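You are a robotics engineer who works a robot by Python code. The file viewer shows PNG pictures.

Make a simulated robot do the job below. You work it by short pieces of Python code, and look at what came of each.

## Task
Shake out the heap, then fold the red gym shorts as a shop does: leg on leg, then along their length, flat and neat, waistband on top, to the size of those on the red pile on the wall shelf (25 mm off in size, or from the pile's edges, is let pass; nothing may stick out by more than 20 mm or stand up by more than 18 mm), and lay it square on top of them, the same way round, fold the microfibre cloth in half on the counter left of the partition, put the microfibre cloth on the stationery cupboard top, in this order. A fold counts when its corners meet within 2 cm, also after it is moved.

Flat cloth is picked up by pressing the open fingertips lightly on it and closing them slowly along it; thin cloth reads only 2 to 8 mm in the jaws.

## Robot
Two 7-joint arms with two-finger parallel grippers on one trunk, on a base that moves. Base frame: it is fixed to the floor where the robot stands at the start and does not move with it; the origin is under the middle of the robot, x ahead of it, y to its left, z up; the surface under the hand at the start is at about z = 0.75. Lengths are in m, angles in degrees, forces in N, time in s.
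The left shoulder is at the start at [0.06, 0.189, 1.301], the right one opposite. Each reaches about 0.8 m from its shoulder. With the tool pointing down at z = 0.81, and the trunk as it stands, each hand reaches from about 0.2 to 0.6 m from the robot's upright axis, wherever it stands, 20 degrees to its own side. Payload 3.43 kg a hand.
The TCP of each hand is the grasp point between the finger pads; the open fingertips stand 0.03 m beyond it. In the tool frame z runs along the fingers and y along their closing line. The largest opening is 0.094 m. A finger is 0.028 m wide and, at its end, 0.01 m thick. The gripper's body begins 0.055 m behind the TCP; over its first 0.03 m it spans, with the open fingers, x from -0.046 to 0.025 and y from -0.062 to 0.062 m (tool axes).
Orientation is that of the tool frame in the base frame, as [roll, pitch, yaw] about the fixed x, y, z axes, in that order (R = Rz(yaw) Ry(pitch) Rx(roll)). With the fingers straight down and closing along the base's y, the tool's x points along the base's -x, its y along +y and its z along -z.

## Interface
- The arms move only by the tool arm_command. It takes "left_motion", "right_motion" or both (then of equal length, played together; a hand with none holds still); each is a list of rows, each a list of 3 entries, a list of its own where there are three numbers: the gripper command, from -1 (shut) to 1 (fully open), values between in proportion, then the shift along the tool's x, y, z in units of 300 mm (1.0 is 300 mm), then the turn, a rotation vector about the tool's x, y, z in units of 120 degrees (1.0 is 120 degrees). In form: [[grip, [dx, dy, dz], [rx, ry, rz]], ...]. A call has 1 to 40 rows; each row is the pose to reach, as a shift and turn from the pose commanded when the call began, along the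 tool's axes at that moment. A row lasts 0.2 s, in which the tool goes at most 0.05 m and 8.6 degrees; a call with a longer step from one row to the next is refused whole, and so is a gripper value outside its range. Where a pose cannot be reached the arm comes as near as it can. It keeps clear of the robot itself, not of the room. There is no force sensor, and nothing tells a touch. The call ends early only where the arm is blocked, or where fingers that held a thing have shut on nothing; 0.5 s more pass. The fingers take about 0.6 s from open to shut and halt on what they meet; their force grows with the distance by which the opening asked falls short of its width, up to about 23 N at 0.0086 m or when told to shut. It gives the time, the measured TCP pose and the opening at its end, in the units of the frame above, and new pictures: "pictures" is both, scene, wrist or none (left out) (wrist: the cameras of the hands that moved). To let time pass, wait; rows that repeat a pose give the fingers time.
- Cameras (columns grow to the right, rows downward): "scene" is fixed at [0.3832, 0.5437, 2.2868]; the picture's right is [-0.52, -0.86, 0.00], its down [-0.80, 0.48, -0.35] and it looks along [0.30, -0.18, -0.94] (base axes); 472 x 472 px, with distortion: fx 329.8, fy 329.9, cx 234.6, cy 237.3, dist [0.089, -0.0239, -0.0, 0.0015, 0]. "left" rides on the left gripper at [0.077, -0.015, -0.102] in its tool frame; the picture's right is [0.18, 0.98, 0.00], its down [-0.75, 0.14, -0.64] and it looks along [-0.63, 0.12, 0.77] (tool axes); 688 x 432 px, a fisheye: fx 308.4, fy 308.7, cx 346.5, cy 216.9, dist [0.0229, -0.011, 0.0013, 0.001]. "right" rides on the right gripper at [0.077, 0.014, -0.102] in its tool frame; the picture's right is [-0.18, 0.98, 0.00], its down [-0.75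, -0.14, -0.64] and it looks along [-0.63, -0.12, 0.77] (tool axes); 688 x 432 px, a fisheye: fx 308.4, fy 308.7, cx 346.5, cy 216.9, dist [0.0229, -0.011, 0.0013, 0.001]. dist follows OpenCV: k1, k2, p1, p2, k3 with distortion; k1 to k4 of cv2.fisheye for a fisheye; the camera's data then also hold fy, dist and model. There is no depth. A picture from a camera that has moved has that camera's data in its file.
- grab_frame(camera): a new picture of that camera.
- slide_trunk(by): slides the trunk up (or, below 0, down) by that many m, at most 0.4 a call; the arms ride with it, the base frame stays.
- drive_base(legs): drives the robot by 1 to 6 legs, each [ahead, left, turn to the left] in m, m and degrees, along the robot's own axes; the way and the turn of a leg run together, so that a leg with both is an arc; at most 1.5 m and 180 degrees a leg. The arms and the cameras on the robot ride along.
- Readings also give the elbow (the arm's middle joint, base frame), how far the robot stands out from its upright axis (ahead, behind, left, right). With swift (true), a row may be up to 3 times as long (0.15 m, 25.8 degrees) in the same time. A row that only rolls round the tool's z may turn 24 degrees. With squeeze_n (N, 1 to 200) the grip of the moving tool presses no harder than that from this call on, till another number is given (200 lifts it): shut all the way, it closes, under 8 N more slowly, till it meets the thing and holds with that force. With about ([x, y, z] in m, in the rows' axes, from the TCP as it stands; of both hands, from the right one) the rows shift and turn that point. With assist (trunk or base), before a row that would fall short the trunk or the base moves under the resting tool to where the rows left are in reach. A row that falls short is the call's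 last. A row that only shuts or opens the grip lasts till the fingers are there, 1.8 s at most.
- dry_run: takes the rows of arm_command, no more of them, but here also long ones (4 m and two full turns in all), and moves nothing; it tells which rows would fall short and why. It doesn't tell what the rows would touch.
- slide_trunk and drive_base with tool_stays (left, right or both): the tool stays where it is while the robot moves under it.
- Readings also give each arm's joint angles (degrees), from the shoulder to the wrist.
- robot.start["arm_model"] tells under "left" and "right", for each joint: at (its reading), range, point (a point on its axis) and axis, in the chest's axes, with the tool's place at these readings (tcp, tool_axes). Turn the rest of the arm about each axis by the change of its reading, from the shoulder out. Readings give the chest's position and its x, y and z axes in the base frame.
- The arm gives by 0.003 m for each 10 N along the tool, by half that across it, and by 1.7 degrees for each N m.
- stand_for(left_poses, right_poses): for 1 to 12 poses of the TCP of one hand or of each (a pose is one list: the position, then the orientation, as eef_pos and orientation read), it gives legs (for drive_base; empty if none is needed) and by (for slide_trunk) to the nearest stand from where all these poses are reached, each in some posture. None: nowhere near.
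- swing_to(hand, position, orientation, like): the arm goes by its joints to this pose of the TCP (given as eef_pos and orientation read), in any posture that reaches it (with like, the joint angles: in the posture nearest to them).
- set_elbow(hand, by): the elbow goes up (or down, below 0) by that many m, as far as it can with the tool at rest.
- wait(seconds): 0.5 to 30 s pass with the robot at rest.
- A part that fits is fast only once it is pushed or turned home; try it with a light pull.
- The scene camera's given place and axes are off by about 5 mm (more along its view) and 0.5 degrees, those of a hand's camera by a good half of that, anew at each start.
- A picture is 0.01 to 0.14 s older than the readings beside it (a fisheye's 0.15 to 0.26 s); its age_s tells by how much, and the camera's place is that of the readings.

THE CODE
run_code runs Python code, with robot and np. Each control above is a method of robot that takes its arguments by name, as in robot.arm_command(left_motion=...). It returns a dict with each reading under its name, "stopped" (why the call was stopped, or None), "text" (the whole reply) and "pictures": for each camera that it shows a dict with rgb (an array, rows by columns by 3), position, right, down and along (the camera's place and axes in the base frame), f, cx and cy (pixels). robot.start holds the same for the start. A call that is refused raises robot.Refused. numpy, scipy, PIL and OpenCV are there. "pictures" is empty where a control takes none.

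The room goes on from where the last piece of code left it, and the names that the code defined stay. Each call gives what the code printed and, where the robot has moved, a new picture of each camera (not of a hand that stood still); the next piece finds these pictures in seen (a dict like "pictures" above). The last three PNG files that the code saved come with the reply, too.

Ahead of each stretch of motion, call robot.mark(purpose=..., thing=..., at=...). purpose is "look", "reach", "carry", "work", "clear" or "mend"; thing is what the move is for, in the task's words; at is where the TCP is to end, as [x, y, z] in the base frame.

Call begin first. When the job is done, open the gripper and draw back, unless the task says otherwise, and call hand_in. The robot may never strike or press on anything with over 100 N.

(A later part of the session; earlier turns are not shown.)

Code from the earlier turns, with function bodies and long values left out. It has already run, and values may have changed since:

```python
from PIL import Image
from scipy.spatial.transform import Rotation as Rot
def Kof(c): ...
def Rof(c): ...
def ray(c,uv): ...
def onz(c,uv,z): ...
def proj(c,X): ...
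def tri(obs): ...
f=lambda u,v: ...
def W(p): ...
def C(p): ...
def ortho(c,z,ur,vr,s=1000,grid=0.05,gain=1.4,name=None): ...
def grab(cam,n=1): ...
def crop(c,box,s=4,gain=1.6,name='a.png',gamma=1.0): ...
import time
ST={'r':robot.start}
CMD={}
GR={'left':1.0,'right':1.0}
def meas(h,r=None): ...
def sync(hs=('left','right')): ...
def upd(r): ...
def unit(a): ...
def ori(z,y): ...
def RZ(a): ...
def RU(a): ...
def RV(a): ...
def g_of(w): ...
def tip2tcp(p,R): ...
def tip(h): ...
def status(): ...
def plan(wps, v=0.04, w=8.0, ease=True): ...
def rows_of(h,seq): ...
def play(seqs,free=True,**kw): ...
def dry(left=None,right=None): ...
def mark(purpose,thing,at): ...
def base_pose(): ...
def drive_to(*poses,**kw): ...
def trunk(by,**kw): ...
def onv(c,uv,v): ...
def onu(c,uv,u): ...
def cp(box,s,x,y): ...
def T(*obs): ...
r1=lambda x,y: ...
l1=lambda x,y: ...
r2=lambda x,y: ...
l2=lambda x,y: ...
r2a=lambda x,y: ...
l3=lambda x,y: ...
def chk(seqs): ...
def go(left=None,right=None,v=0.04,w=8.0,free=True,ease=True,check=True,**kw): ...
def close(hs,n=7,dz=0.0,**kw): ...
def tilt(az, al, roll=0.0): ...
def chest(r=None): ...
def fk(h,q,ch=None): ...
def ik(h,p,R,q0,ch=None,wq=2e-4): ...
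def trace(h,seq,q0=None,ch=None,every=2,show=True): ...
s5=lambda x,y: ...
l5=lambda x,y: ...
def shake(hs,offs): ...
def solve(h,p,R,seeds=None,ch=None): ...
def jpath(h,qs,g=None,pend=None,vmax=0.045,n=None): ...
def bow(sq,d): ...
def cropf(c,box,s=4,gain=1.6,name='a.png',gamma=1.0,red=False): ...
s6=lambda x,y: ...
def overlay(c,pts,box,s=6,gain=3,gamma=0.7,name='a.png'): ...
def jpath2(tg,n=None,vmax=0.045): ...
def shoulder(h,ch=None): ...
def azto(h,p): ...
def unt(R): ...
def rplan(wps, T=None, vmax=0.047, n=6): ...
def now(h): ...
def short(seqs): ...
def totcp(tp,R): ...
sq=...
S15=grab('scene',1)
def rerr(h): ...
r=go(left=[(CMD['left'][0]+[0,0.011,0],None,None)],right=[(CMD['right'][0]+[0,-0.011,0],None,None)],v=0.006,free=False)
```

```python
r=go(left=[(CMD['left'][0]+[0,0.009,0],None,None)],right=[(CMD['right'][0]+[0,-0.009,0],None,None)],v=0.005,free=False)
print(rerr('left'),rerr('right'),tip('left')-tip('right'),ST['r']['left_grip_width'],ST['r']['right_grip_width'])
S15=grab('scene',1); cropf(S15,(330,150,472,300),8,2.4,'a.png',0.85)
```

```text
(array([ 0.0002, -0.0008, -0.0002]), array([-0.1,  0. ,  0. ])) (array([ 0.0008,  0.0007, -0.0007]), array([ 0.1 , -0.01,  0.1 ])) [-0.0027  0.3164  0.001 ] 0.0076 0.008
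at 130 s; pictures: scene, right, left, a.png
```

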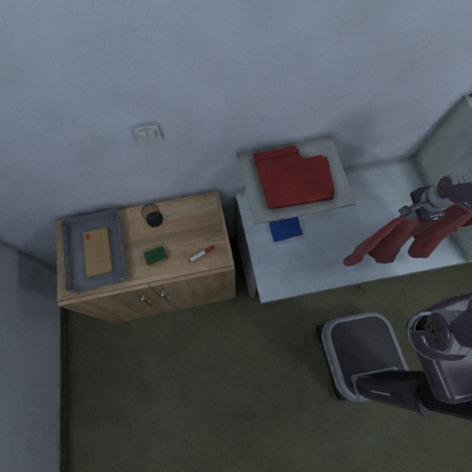

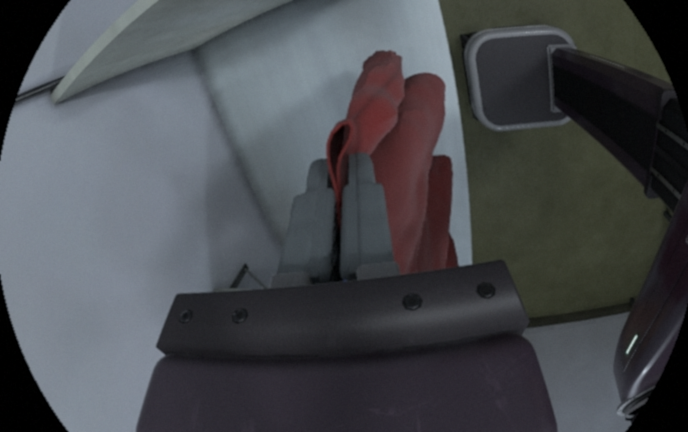

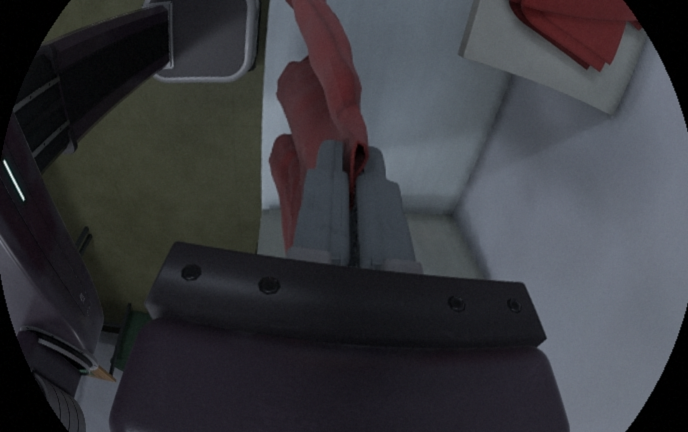

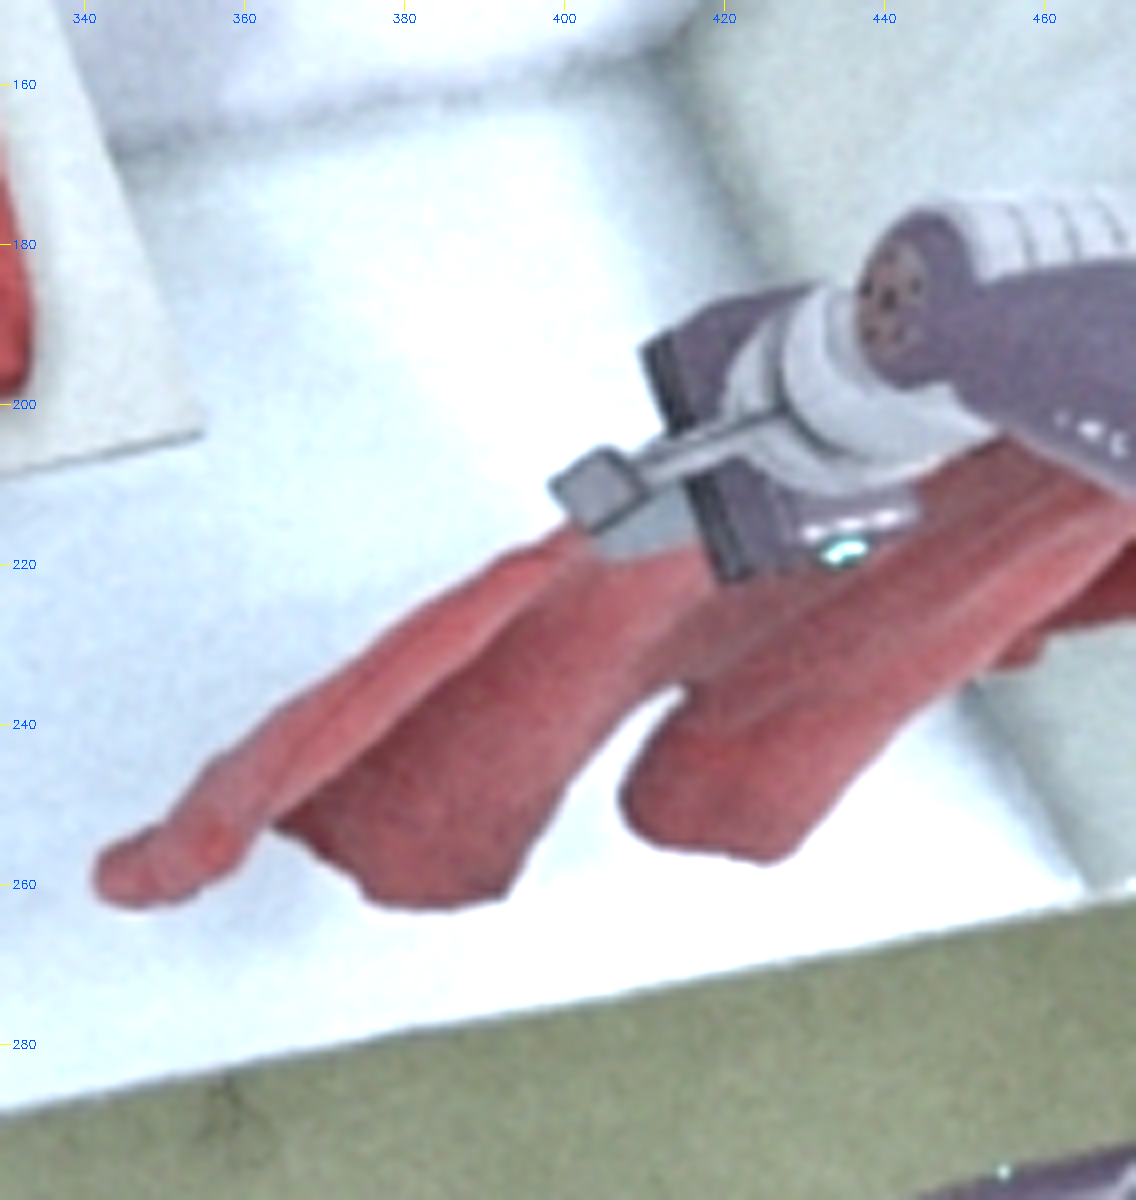

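```python
mark('work','red gym shorts',CMD['left'][0])
offs=[(0,0,.02),(-.03,0,-.07),(.01,0,.025),(-.03,0,-.07),(.01,0,.025),(-.03,0,-.07),(0,0,0),(0,0,0)]
seq={h:[(CMD[h][0]+np.array(o,float)+[0,s*0.004,0],CMD[h][1],GR[h]) for o in offs] for h,s in (('left',1),('right',-1))}
assert chk(seq)
r=play(seq,free=False,swift=True)
print(r['stopped'],rerr('left'),rerr('right'),tip('left')-tip('right'),ST['r']['left_grip_width'],ST['r']['right_grip_width'])
```

```text
None (array([ 0.0003, -0.0015,  0.    ]), array([-0.1,  0. ,  0. ])) (array([ 0.0003,  0.0008, -0.0004]), array([ 0.09, -0.11,  0.11])) [-0.0022  0.3236  0.0009] 0.0076 0.008
at 134 s; pictures: scene, right, left
```

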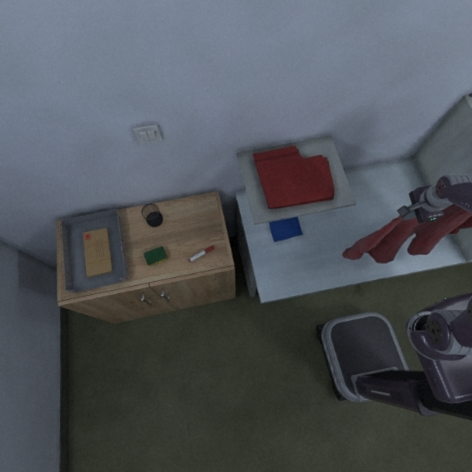

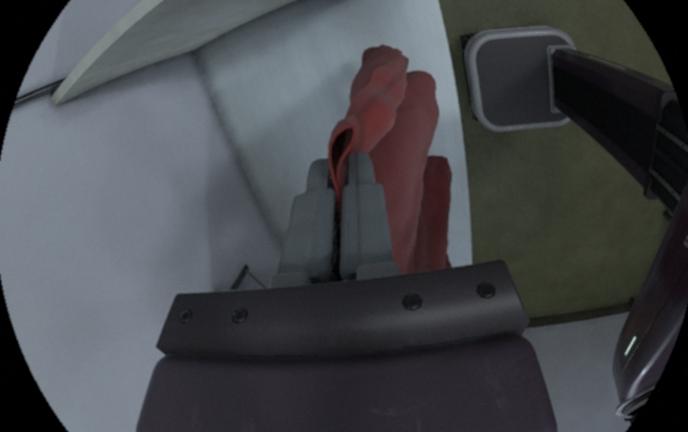

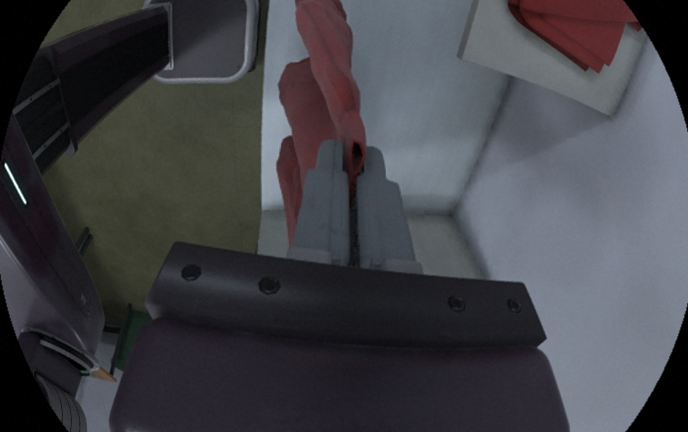

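```python
time.sleep(2.3)
S15=grab('scene',1); L15=grab('left',1); R15=grab('right',1)
cropf(S15,(330,150,472,300),8,2.4,'a.png',0.85); cropf(L15,(220,0,440,270),4,2.2,'b.png',0.85); cropf(R15,(280,0,500,280),4,2.2,'c.png',0.85)
status()
```

```text
t 133.6 stopped None base [ 0.0885 -0.0951] 0.1 chest z 1.4083
  left tcp [0.5102 0.0227 1.3302] tip [0.5142 0.0218 1.3005] z [ 0.13 -0.03 -0.99] y [ 0.99 -0.02  0.13] w 0.0076 err [ 0.0003 -0.0015  0.    ] 
      q [-11.4, 6.6, 18.5, 108.6, 0.1, 38.5, -79.8] elb [0.265 0.072 1.696]
  right tcp [ 0.5111 -0.2983  1.3289] tip [ 0.5164 -0.3018  1.2996] z [ 0.18 -0.12 -0.98] y [-0.98  0.09 -0.19] w 0.008 err [ 0.0003  0.0008 -0.0004] 
      q [-1.4, 6.7, 15.1, 114.2, -12.3, 34.5, -72.9] elb [ 0.262 -0.28   1.701]
at 138 s; pictures: a.png, b.png, c.png
```

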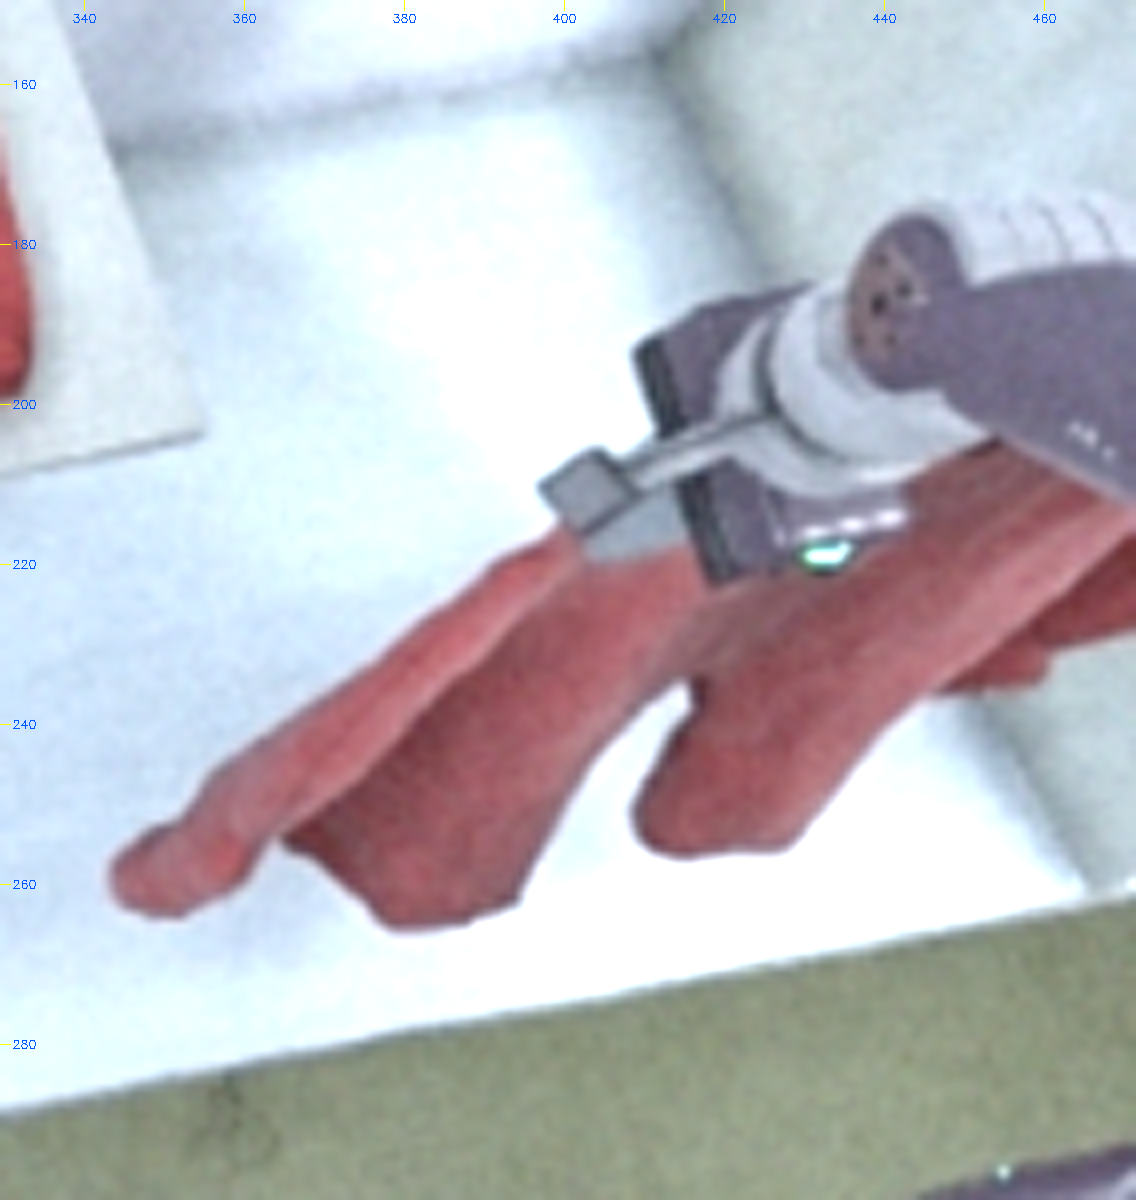

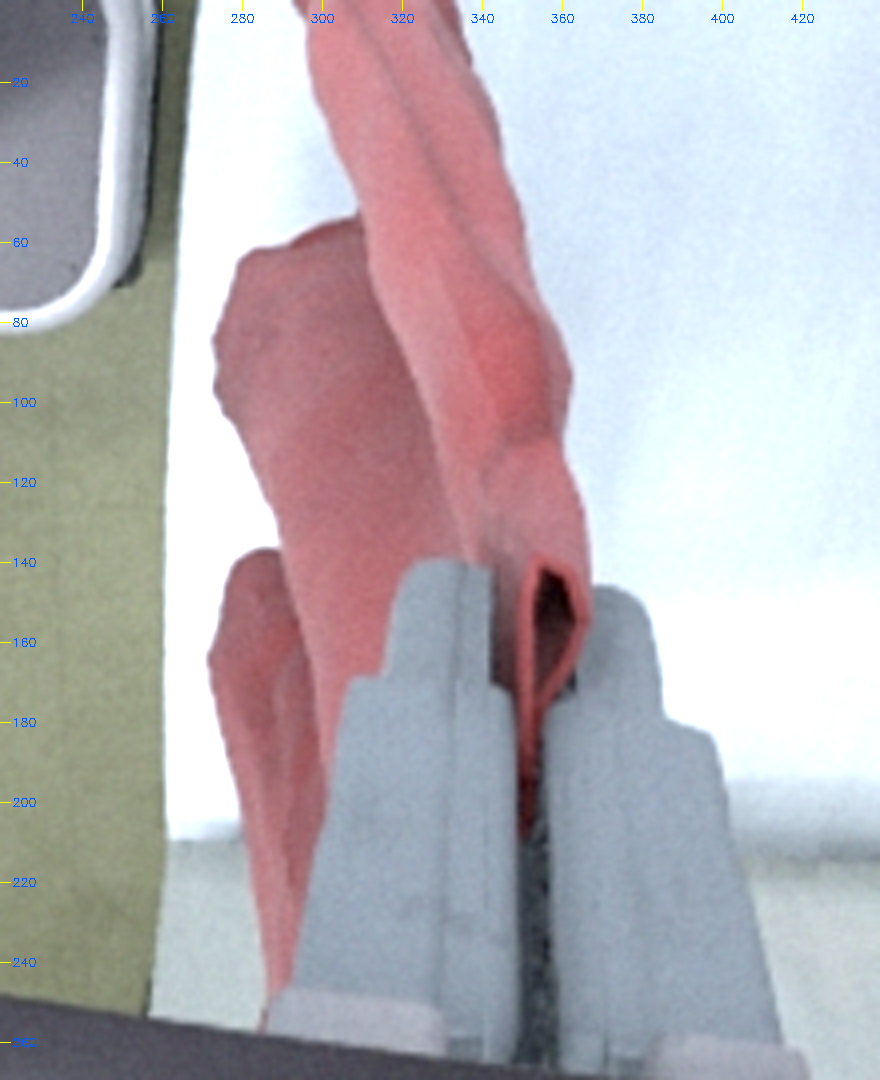

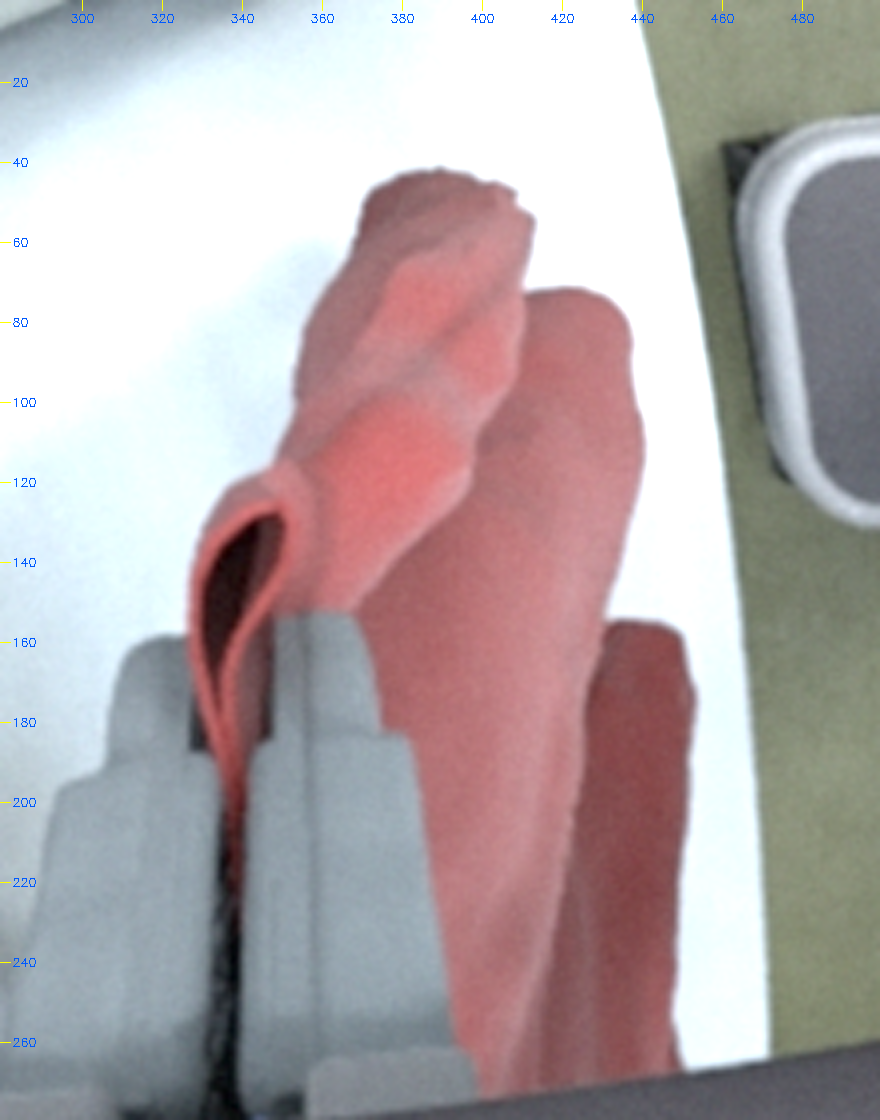

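```python
RLh=ori([0.03,0.0,-1],[1,0,0]); RRh=ori([0.03,-0.2,-1],[-1,0,0])
print(RLh,RRh)
SEP=0.325
def pair(u,vl,z,RL_=None,RR_=None):
    RL_=RLh if RL_ is None else RL_; RR_=RRh if RR_ is None else RR_
    return (tip2tcp((u,vl,z),RL_),RL_,None),(tip2tcp((u,vl-SEP,z),RR_),RR_,None)
A=[pair(0.40,0.09,1.27),pair(0.345,0.135,1.19),pair(0.345,0.142,1.085)]
s=plan({'left':[a[0] for a in A],'right':[a[1] for a in A]},v=0.025)
_=trace('left',s['left'],every=3);_=trace('right',s['right'],every=3); print(short(s))
```

```text
[[-0.      0.9996  0.03  ]
 [ 1.      0.      0.    ]
 [ 0.      0.03   -0.9996]] [[-0.     -0.9996  0.0294]
 [-0.9806 -0.0058 -0.196 ]
 [ 0.1961 -0.0288 -0.9802]]
0 [-11.   5.  19. 110.   0.  38. -80.] err 0.000 0.0 elb [0.26 0.08 1.7 ] wr [0.47 0.03 1.53]
3 [ -5.  -4.  22. 123.   0.  35. -85.] err 0.000 0.0 elb [0.22 0.09 1.71] wr [0.42 0.07 1.52]
6 [  3.  -9.  27. 134.   0.  26. -94.] err 0.000 0.0 elb [0.21 0.1  1.71] wr [0.37 0.11 1.48]
9 [  12.   -3.   40.  134.    3.    7. -105.] err 0.000 0.0 elb [0.26 0.12 1.67] wr [0.34 0.14 1.41]
12 [  14.   12.   51.  123.   -2.   -9. -101.] err 0.000 0.0 elb [0.34 0.14 1.6 ] wr [0.34 0.14 1.33]
13 [  14.   14.   53.  122.   -2.  -10. -102.] err 0.000 0.0 elb [0.34 0.14 1.59] wr [0.34 0.14 1.32]
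0 [ -2.   6.  15. 115. -13.  35. -72.] err 0.000 0.0 elb [ 0.26 -0.28  1.7 ] wr [ 0.47 -0.27  1.53]
3 [-14.  -1.  18. 125. -18.  37. -60.] err 0.000 0.0 elb [ 0.23 -0.26  1.71] wr [ 0.41 -0.22  1.52]
6 [-27.  -2.  24. 130. -20.  33. -45.] err 0.000 0.0 elb [ 0.23 -0.24  1.7 ] wr [ 0.37 -0.17  1.48]
9 [-37.   3.  38. 126. -30.  21. -25.] err 0.000 0.0 elb [ 0.26 -0.2   1.66] wr [ 0.34 -0.14  1.41]
12 [-38.   7.  61. 107. -45.  14.  -8.] err 0.000 0.0 elb [ 0.29 -0.17  1.59] wr [ 0.34 -0.14  1.33]
13 [-38.   8.  64. 104. -47.  14.  -6.] err 0.000 0.0 elb [ 0.3  -0.17  1.58] wr [ 0.34 -0.14  1.32]
[]
at 140 s; pictures: scene
```

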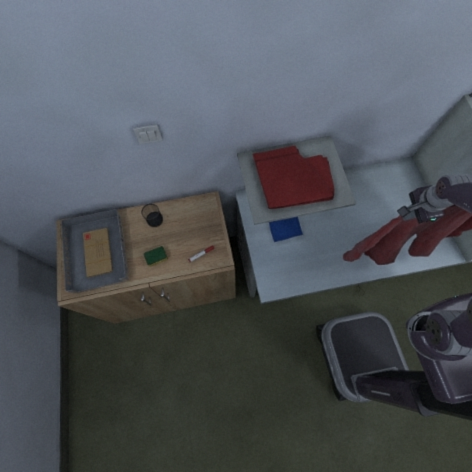

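```python
RLb=ori([-0.2,0.0,-1],[1,0,0]); RRb=ori([-0.2,-0.2,-1],[-1,0,0])
A=[pair(0.40,0.09,1.27),pair(0.345,0.135,1.20,RLb,RRb),pair(0.342,0.142,1.125,RLb,RRb)]
s=plan({'left':[a[0] for a in A],'right':[a[1] for a in A]},v=0.025)
o=trace('left',s['left'],show=False); print(o[-1][0].round()); assert not short(s)
mark('carry','red gym shorts',(0.347,0.142,0.87))
r=play(s); assert not r['stopped']
r=trunk(-0.28); status()
```

```text
[ 11.  15.  41. 121.  -9.  15. -92.]
t 148.1 stopped None base [ 0.0886 -0.0951] 0.1 chest z 1.1309
  left tcp [0.347  0.1412 0.8744] tip [0.341 0.141 0.845] z [-0.2  -0.01 -0.98] y [ 0.98 -0.   -0.2 ] w 0.0076 err [0. 0. 0.] 
      q [11.1, 17.3, 37.6, 123.3, -8.2, 13.0, -93.1] elb [0.344 0.133 1.346]
  right tcp [ 0.347  -0.1761  0.8751] tip [ 0.3412 -0.1818  0.8462] z [-0.19 -0.19 -0.96] y [-0.98  0.03  0.19] w 0.008 err [0. 0. 0.] 
      q [-31.8, 21.9, 34.2, 117.5, -9.6, 21.8, -48.0] elb [ 0.33  -0.172  1.338]
at 148 s; pictures: scene, right, left
```

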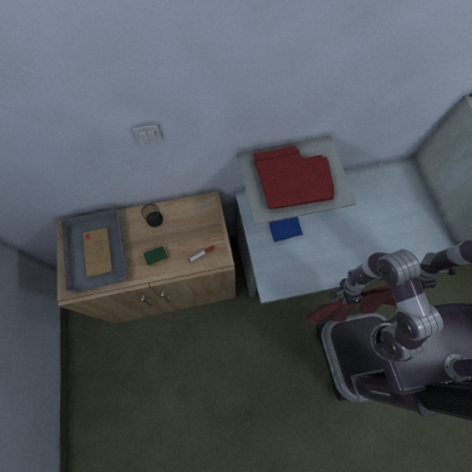

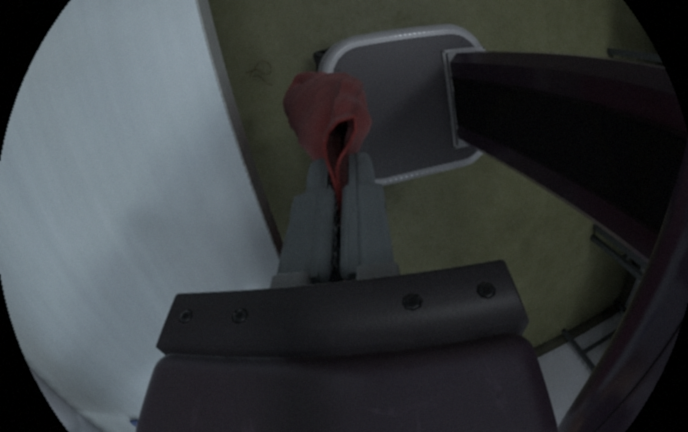

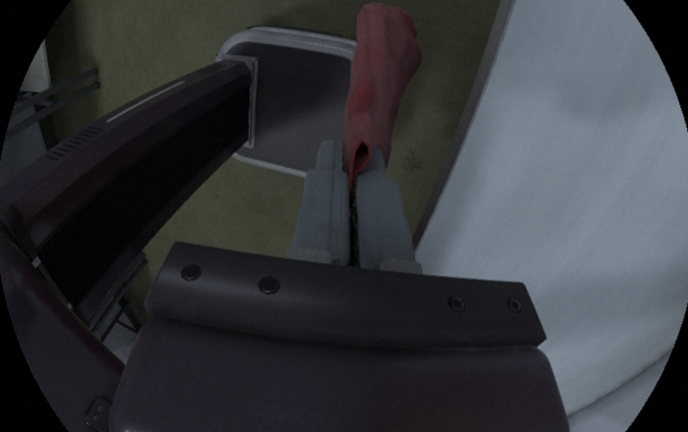

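```python
mark('carry','red gym shorts',(0.83,0.03,0.80))
r=drive_to((0.19,-0.20,0)); status(); assert not r['stopped']
vl=0.037
RL1=ori([0.0,0.1,-1],[1,0,0]); RR1=ori([0.0,-0.2,-1],[-1,0,0])
RL2=ori([0.33,0.33,-1],[1,0,0.33]); RR2=ori([0.33,-0.2,-1],[-1,0,-0.33])
A=[pair(0.52,vl,0.795,RL1,RR1),pair(0.68,vl,0.778,ori([0.1,0.25,-1],[1,0,0.1]),ori([0.1,-0.2,-1],[-1,0,-0.1])),pair(0.82,vl,0.775,RL2,RR2)]
s=plan({'left':[a[0] for a in A],'right':[a[1] for a in A]},v=0.028)
_=trace('left',s['left'],every=3);_=trace('right',s['right'],every=3); print(short(s))
```

```text
t 151.1 stopped None base [ 0.1861 -0.199 ] -0.2 chest z 1.131
  left tcp [0.4489 0.0343 0.8739] tip [0.443  0.0341 0.8445] z [-0.2  -0.01 -0.98] y [ 0.98 -0.   -0.2 ] w 0.0076 err [0. 0. 0.] 
      q [11.1, 17.4, 37.7, 123.3, -8.2, 13.0, -93.0] elb [0.446 0.028 1.345]
  right tcp [ 0.4479 -0.2829  0.8745] tip [ 0.4422 -0.2886  0.8456] z [-0.19 -0.19 -0.96] y [-0.98  0.03  0.19] w 0.008 err [0. 0. 0.] 
      q [-31.8, 22.0, 34.3, 117.5, -9.6, 21.8, -48.0] elb [ 0.432 -0.278  1.338]
0 [ 10.  18.  39. 121. -11.  11. -89.] err 0.000 0.0 elb [0.45 0.03 1.34] wr [0.49 0.03 1.07]
3 [  4.  12.  66.  92. -34.  11. -61.] err 0.000 0.0 elb [0.45 0.01 1.29] wr [0.53 0.01 1.03]
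6 [  0.  25.  60.  75. -35.  20. -57.] err 0.000 0.0 elb [ 0.48 -0.01  1.25] wr [ 0.61 -0.01  1.01]
9 [ -2.  40.  51.  58. -36.  27. -55.] err 0.000 0.0 elb [ 0.51 -0.02  1.22] wr [ 0.68 -0.02  1.  ]
12 [ -3.  56.  40.  42. -38.  30. -54.] err 0.000 0.0 elb [ 0.54 -0.02  1.17] wr [ 0.74 -0.03  0.99]
13 [ -3.  58.  39.  40. -38.  31. -54.] err 0.000 0.0 elb [ 0.54 -0.02  1.16] wr [ 0.75 -0.03  0.99]
0 [-31.  23.  35. 116. -13.  20. -46.] err 0.000 0.0 elb [ 0.44 -0.28  1.33] wr [ 0.49 -0.24  1.07]
3 [-28.  27.  46.  98. -36.  17. -27.] err 0.000 0.0 elb [ 0.46 -0.28  1.28] wr [ 0.53 -0.24  1.02]
6 [-22.  40.  36.  85. -32.  23. -37.] err 0.000 0.0 elb [ 0.5  -0.29  1.26] wr [ 0.61 -0.24  1.01]
9 [-19.  52.  28.  70. -30.  28. -44.] err 0.000 0.0 elb [ 0.53 -0.29  1.22] wr [ 0.68 -0.24  1.  ]
12 [-16.  66.  19.  54. -31.  31. -47.] err 0.000 0.0 elb [ 0.55 -0.3   1.18] wr [ 0.74 -0.24  1.  ]
13 [-16.  67.  18.  52. -30.  31. -47.] err 0.000 0.0 elb [ 0.55 -0.3   1.17] wr [ 0.75 -0.24  0.99]
[]
at 152 s; pictures: scene, right, left
```

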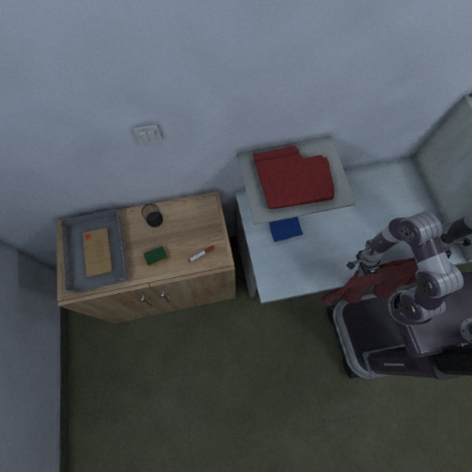

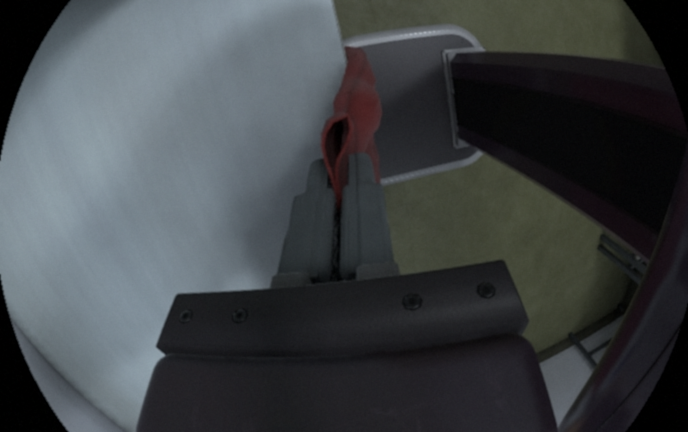

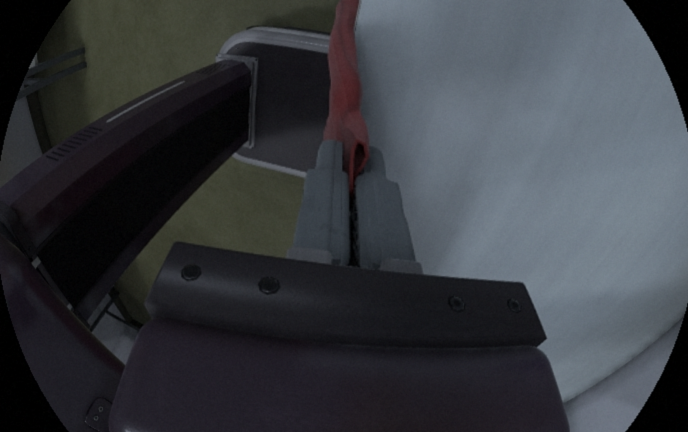

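```python
r=play(s); status()
S16=grab('scene',3); _=ortho(S16,.757,(0.3,1.0),(-0.52,0.35),s=1400,gain=1.8,name='a.png')
```

```text
t 158.7 stopped None base [ 0.1861 -0.199 ] -0.2 chest z 1.131
  left tcp [0.8113 0.028  0.802 ] tip [0.8202 0.0371 0.7748] z [ 0.3   0.3  -0.91] y [0.95 0.   0.31] w 0.0076 err [0. 0. 0.] 
      q [-2.6, 57.9, 36.5, 43.8, -39.0, 30.1, -52.1] elb [ 0.542 -0.024  1.169]
  right tcp [ 0.8109 -0.2821  0.8039] tip [ 0.8201 -0.2876  0.7759] z [ 0.31 -0.18 -0.93] y [-0.95  0.   -0.31] w 0.008 err [0. 0. 0.] 
      q [-16.3, 67.0, 16.7, 54.5, -31.1, 30.7, -46.5] elb [ 0.547 -0.302  1.176]
at 160 s; pictures: scene, right, left, a.png
```

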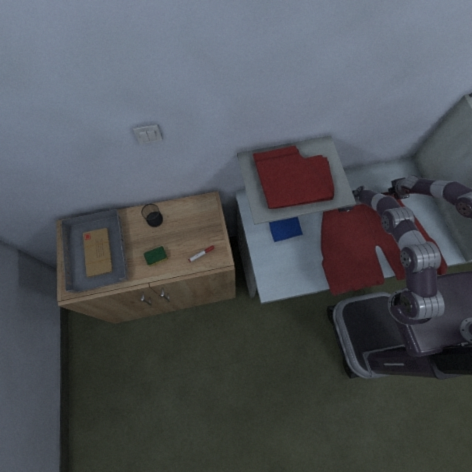

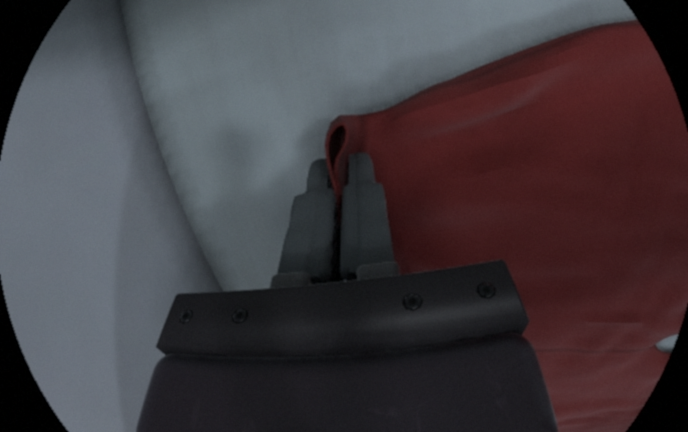

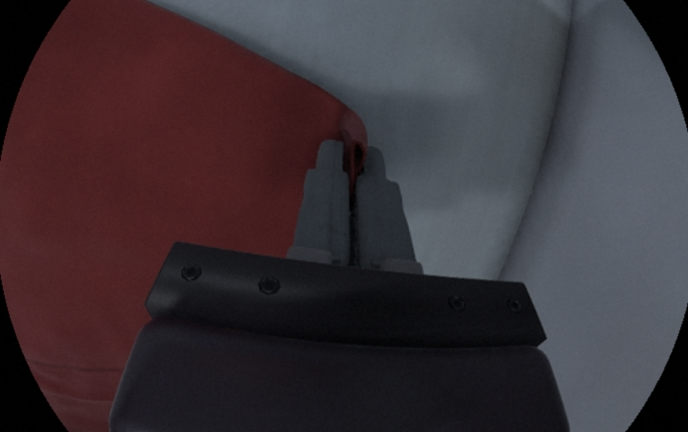

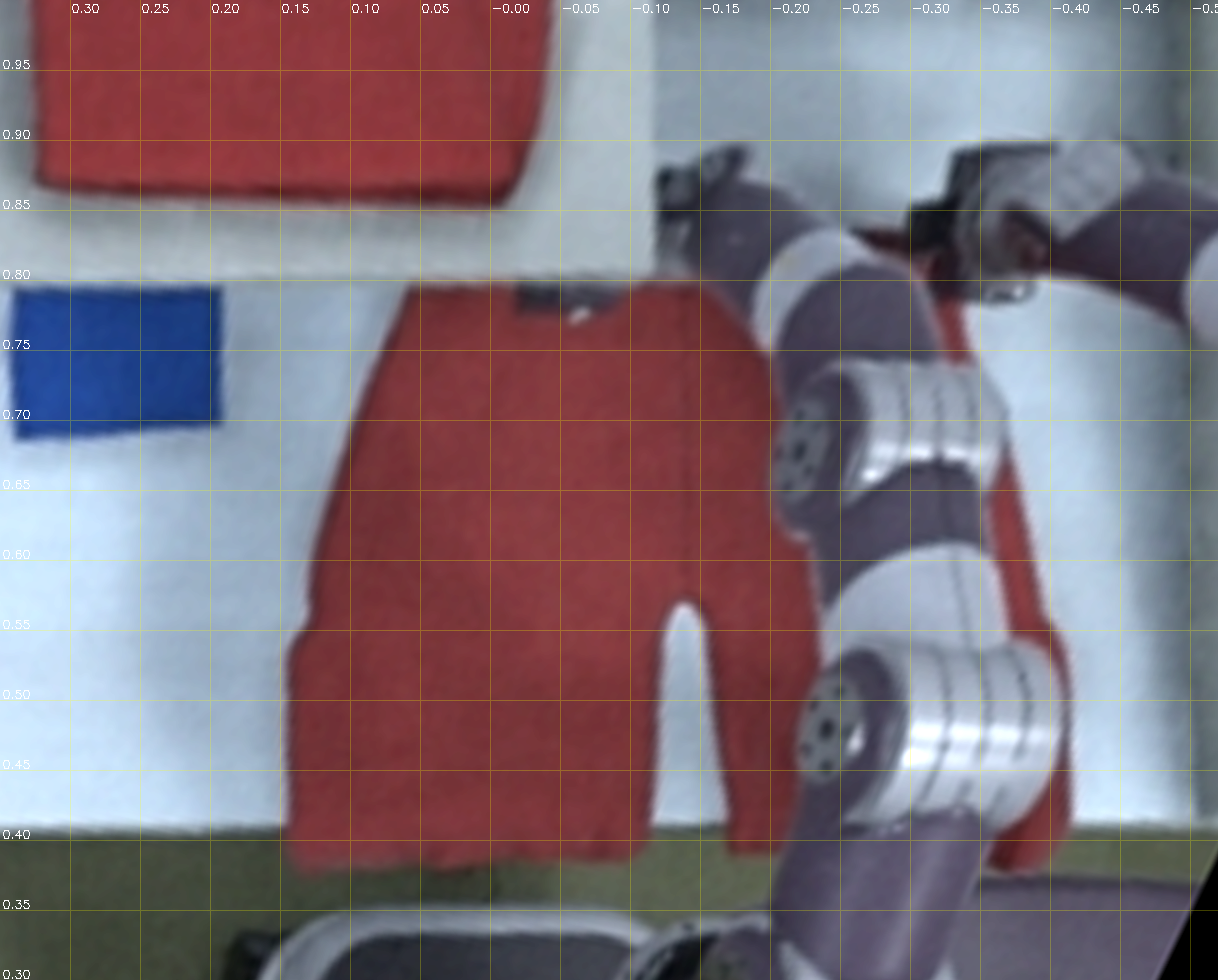

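```python
RL3=ori([0.42,0.33,-1],[1,0,0.42]); RR3=ori([0.42,-0.2,-1],[-1,0,-0.42])
A=[pair(0.875,vl,0.770,RL3,RR3)]
s=plan({'left':[a[0] for a in A],'right':[a[1] for a in A]},v=0.02)
_=trace('left',s['left'],every=3); assert not short(s)
mark('carry','red gym shorts',A[0][0][0])
r=play(s); status()
S16=grab('scene',3); _=ortho(S16,.757,(0.3,1.0),(-0.52,0.35),s=1400,gain=1.8,name='a.png')
```

```text
0 [ -3.  63.  33.  40. -38.  31. -54.] err 0.000 0.0 elb [ 0.55 -0.02  1.15] wr [ 0.76 -0.03  0.98]
2 [ -2.  73.  24.  33. -35.  33. -58.] err 0.000 0.0 elb [ 0.56 -0.02  1.12] wr [ 0.79 -0.03  0.98]
t 160.7 stopped None base [ 0.1861 -0.1991] -0.2 chest z 1.1309
  left tcp [0.8632 0.0289 0.7961] tip [0.8742 0.0375 0.7696] z [ 0.37  0.29 -0.88] y [0.92 0.   0.39] w 0.0076 err [0. 0. 0.] 
      q [-2.1, 71.5, 25.2, 33.9, -34.7, 32.1, -57.4] elb [ 0.556 -0.022  1.129]
  right tcp [ 0.8634 -0.2819  0.7969] tip [ 0.8748 -0.2875  0.7697] z [ 0.38 -0.19 -0.91] y [-0.92  0.   -0.38] w 0.008 err [0. 0. 0.] 
      q [-15.2, 80.9, 7.7, 39.7, -28.5, 35.7, -51.6] elb [ 0.557 -0.306  1.126]
at 161 s; pictures: scene, right, left, a.png
```

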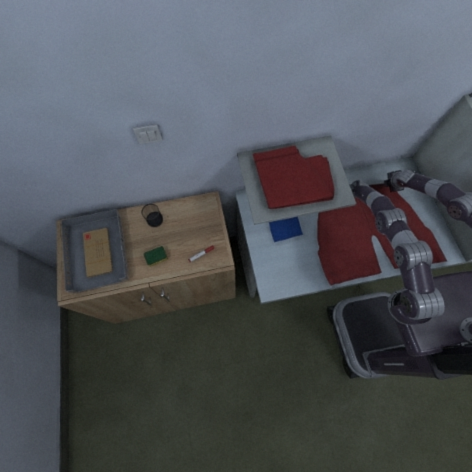

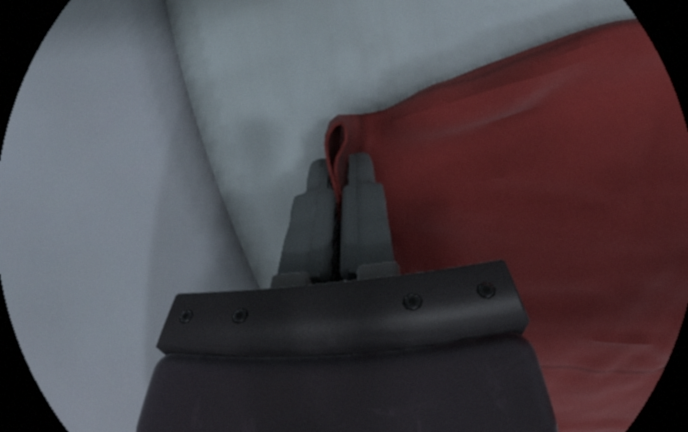

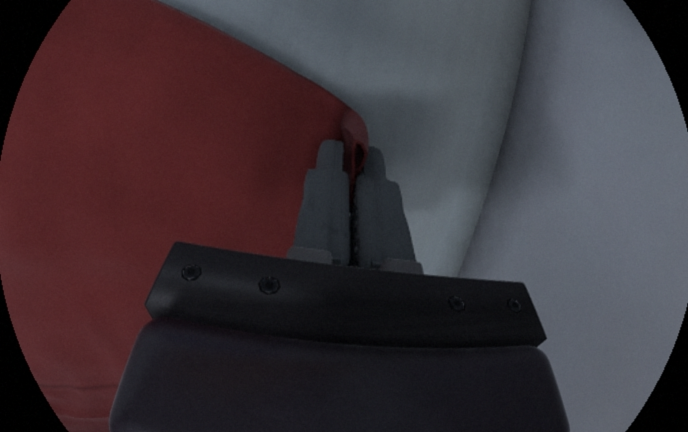

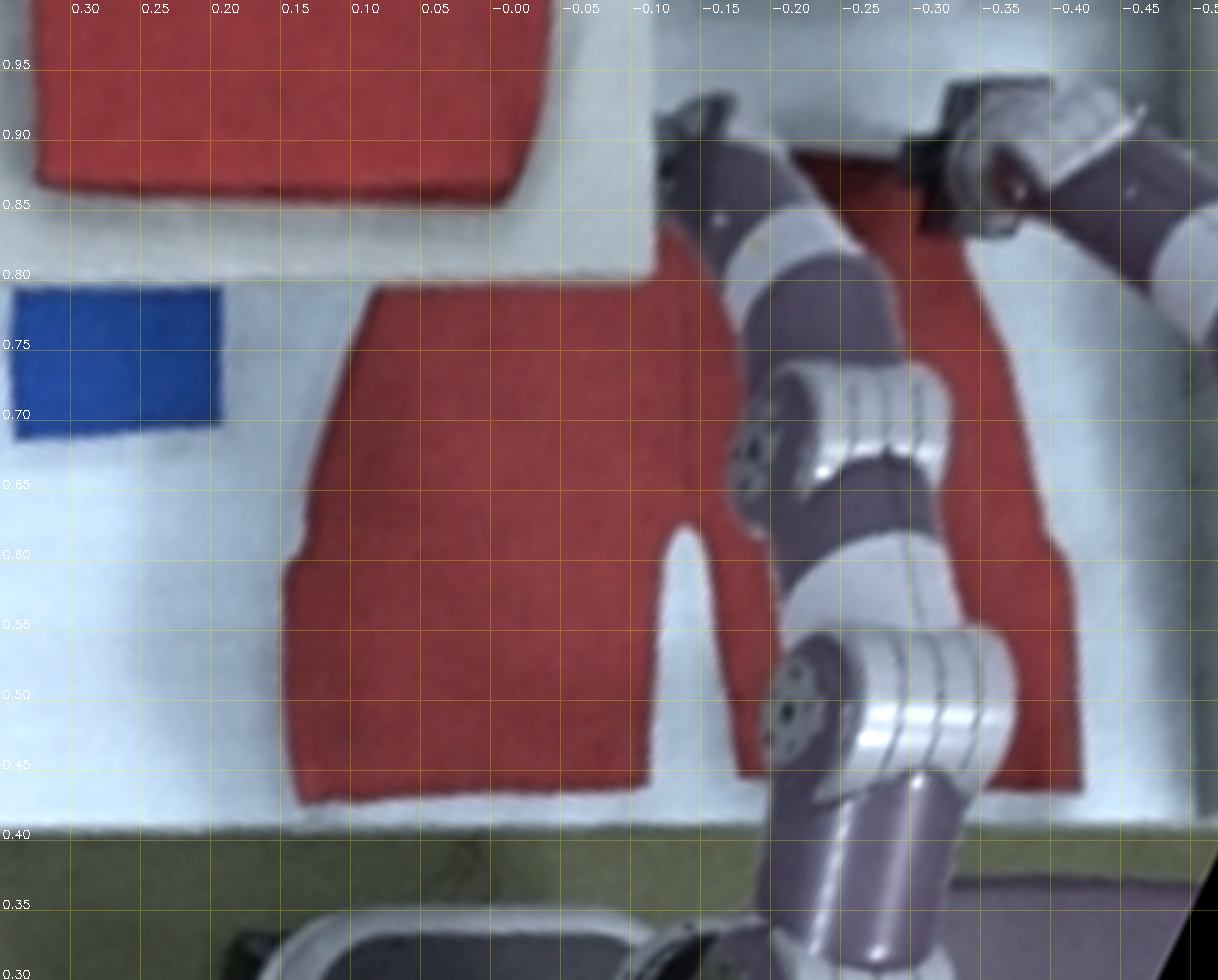

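```python
pl,Rl=CMD['left']; pr,Rr=CMD['right']
mark('clear','red gym shorts',pl+[-0.02,-0.04,0.055])
d1=np.array([0.004,0,0.0]); d2=np.array([0.016,0,0.012]); 
seq={h:[(CMD[h][0]+d1,CMD[h][1],g_of(0.03)),(CMD[h][0]+d1*2,CMD[h][1],g_of(0.04))] for h in ('left','right')}
s=plan({'left':[(pl+d2,None,g_of(0.04)),(pl+[0.005,-0.02,0.045],None,g_of(0.05))],'right':[(pr+d2,None,g_of(0.04)),(pr+[0.005,0,0.045],None,g_of(0.05))]},v=0.02)
for h in seq: seq[h]+= [(p,R,max(g,g_of(0.04))) for p,R,g in s[h][1:]]
_=trace('left',seq['left'],every=2); assert not short(seq)
r=play(seq); status()
```

```text
0 [ -2.  74.  23.  32. -34.  33. -59.] err 0.000 0.0 elb [ 0.56 -0.02  1.12] wr [ 0.79 -0.03  0.98]
2 [ -2.  75.  19.  31. -31.  36. -62.] err 0.000 0.0 elb [ 0.56 -0.02  1.13] wr [ 0.8  -0.03  1.  ]
4 [ -4.  66.  24.  37. -33.  36. -58.] err 0.000 0.0 elb [ 0.56 -0.03  1.16] wr [ 0.79 -0.05  1.02]
t 163.7 stopped None base [ 0.1861 -0.199 ] -0.2 chest z 1.1309
  left tcp [0.8683 0.0082 0.8424] tip [0.8794 0.0168 0.8159] z [ 0.37  0.29 -0.88] y [ 0.92 -0.    0.39] w 0.0505 err [0. 0. 0.] 
      q [-4.2, 65.4, 24.6, 37.5, -32.9, 35.5, -58.0] elb [ 0.554 -0.034  1.163]
  right tcp [ 0.8687 -0.2831  0.842 ] tip [ 0.8802 -0.2885  0.8148] z [ 0.38 -0.18 -0.91] y [-0.92  0.   -0.39] w 0.0509 err [0. 0. 0.] 
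      q [-14.9, 74.5, 7.7, 43.8, -26.9, 37.4, -53.8] elb [ 0.557 -0.308  1.161]
at 164 s; pictures: scene, right, left
```

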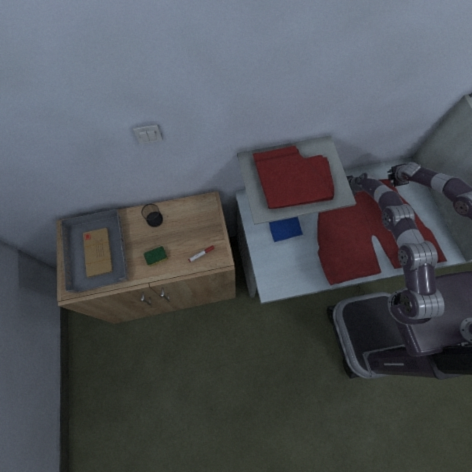

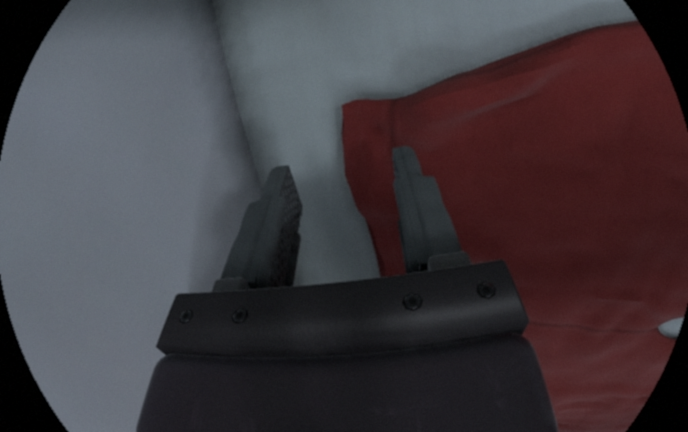

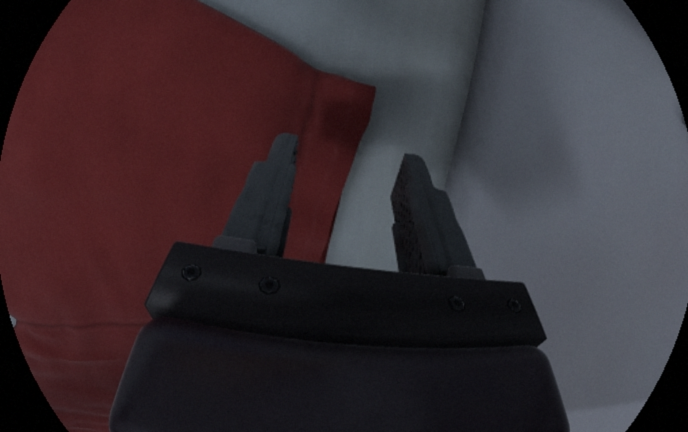

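```python
L17=grab('left',3); R17=grab('right',3)
a=ortho(L17,.762,(0.70,0.95),(-0.12,0.14),s=2600,grid=0.02,gain=2.2); b=ortho(R17,.762,(0.70,0.95),(-0.40,-0.14),s=2600,grid=0.02,gain=2.2)
Image.fromarray(np.hstack([a,b])).save('a.png')
print(C(onz(L17,[(375,87)],.762)),C(onz(R17,[(342,105)],.762)))
```

```text
[[0.9181 0.0601 0.762 ]] [[ 0.9031 -0.3115  0.762 ]]
at 164 s; pictures: a.png
```

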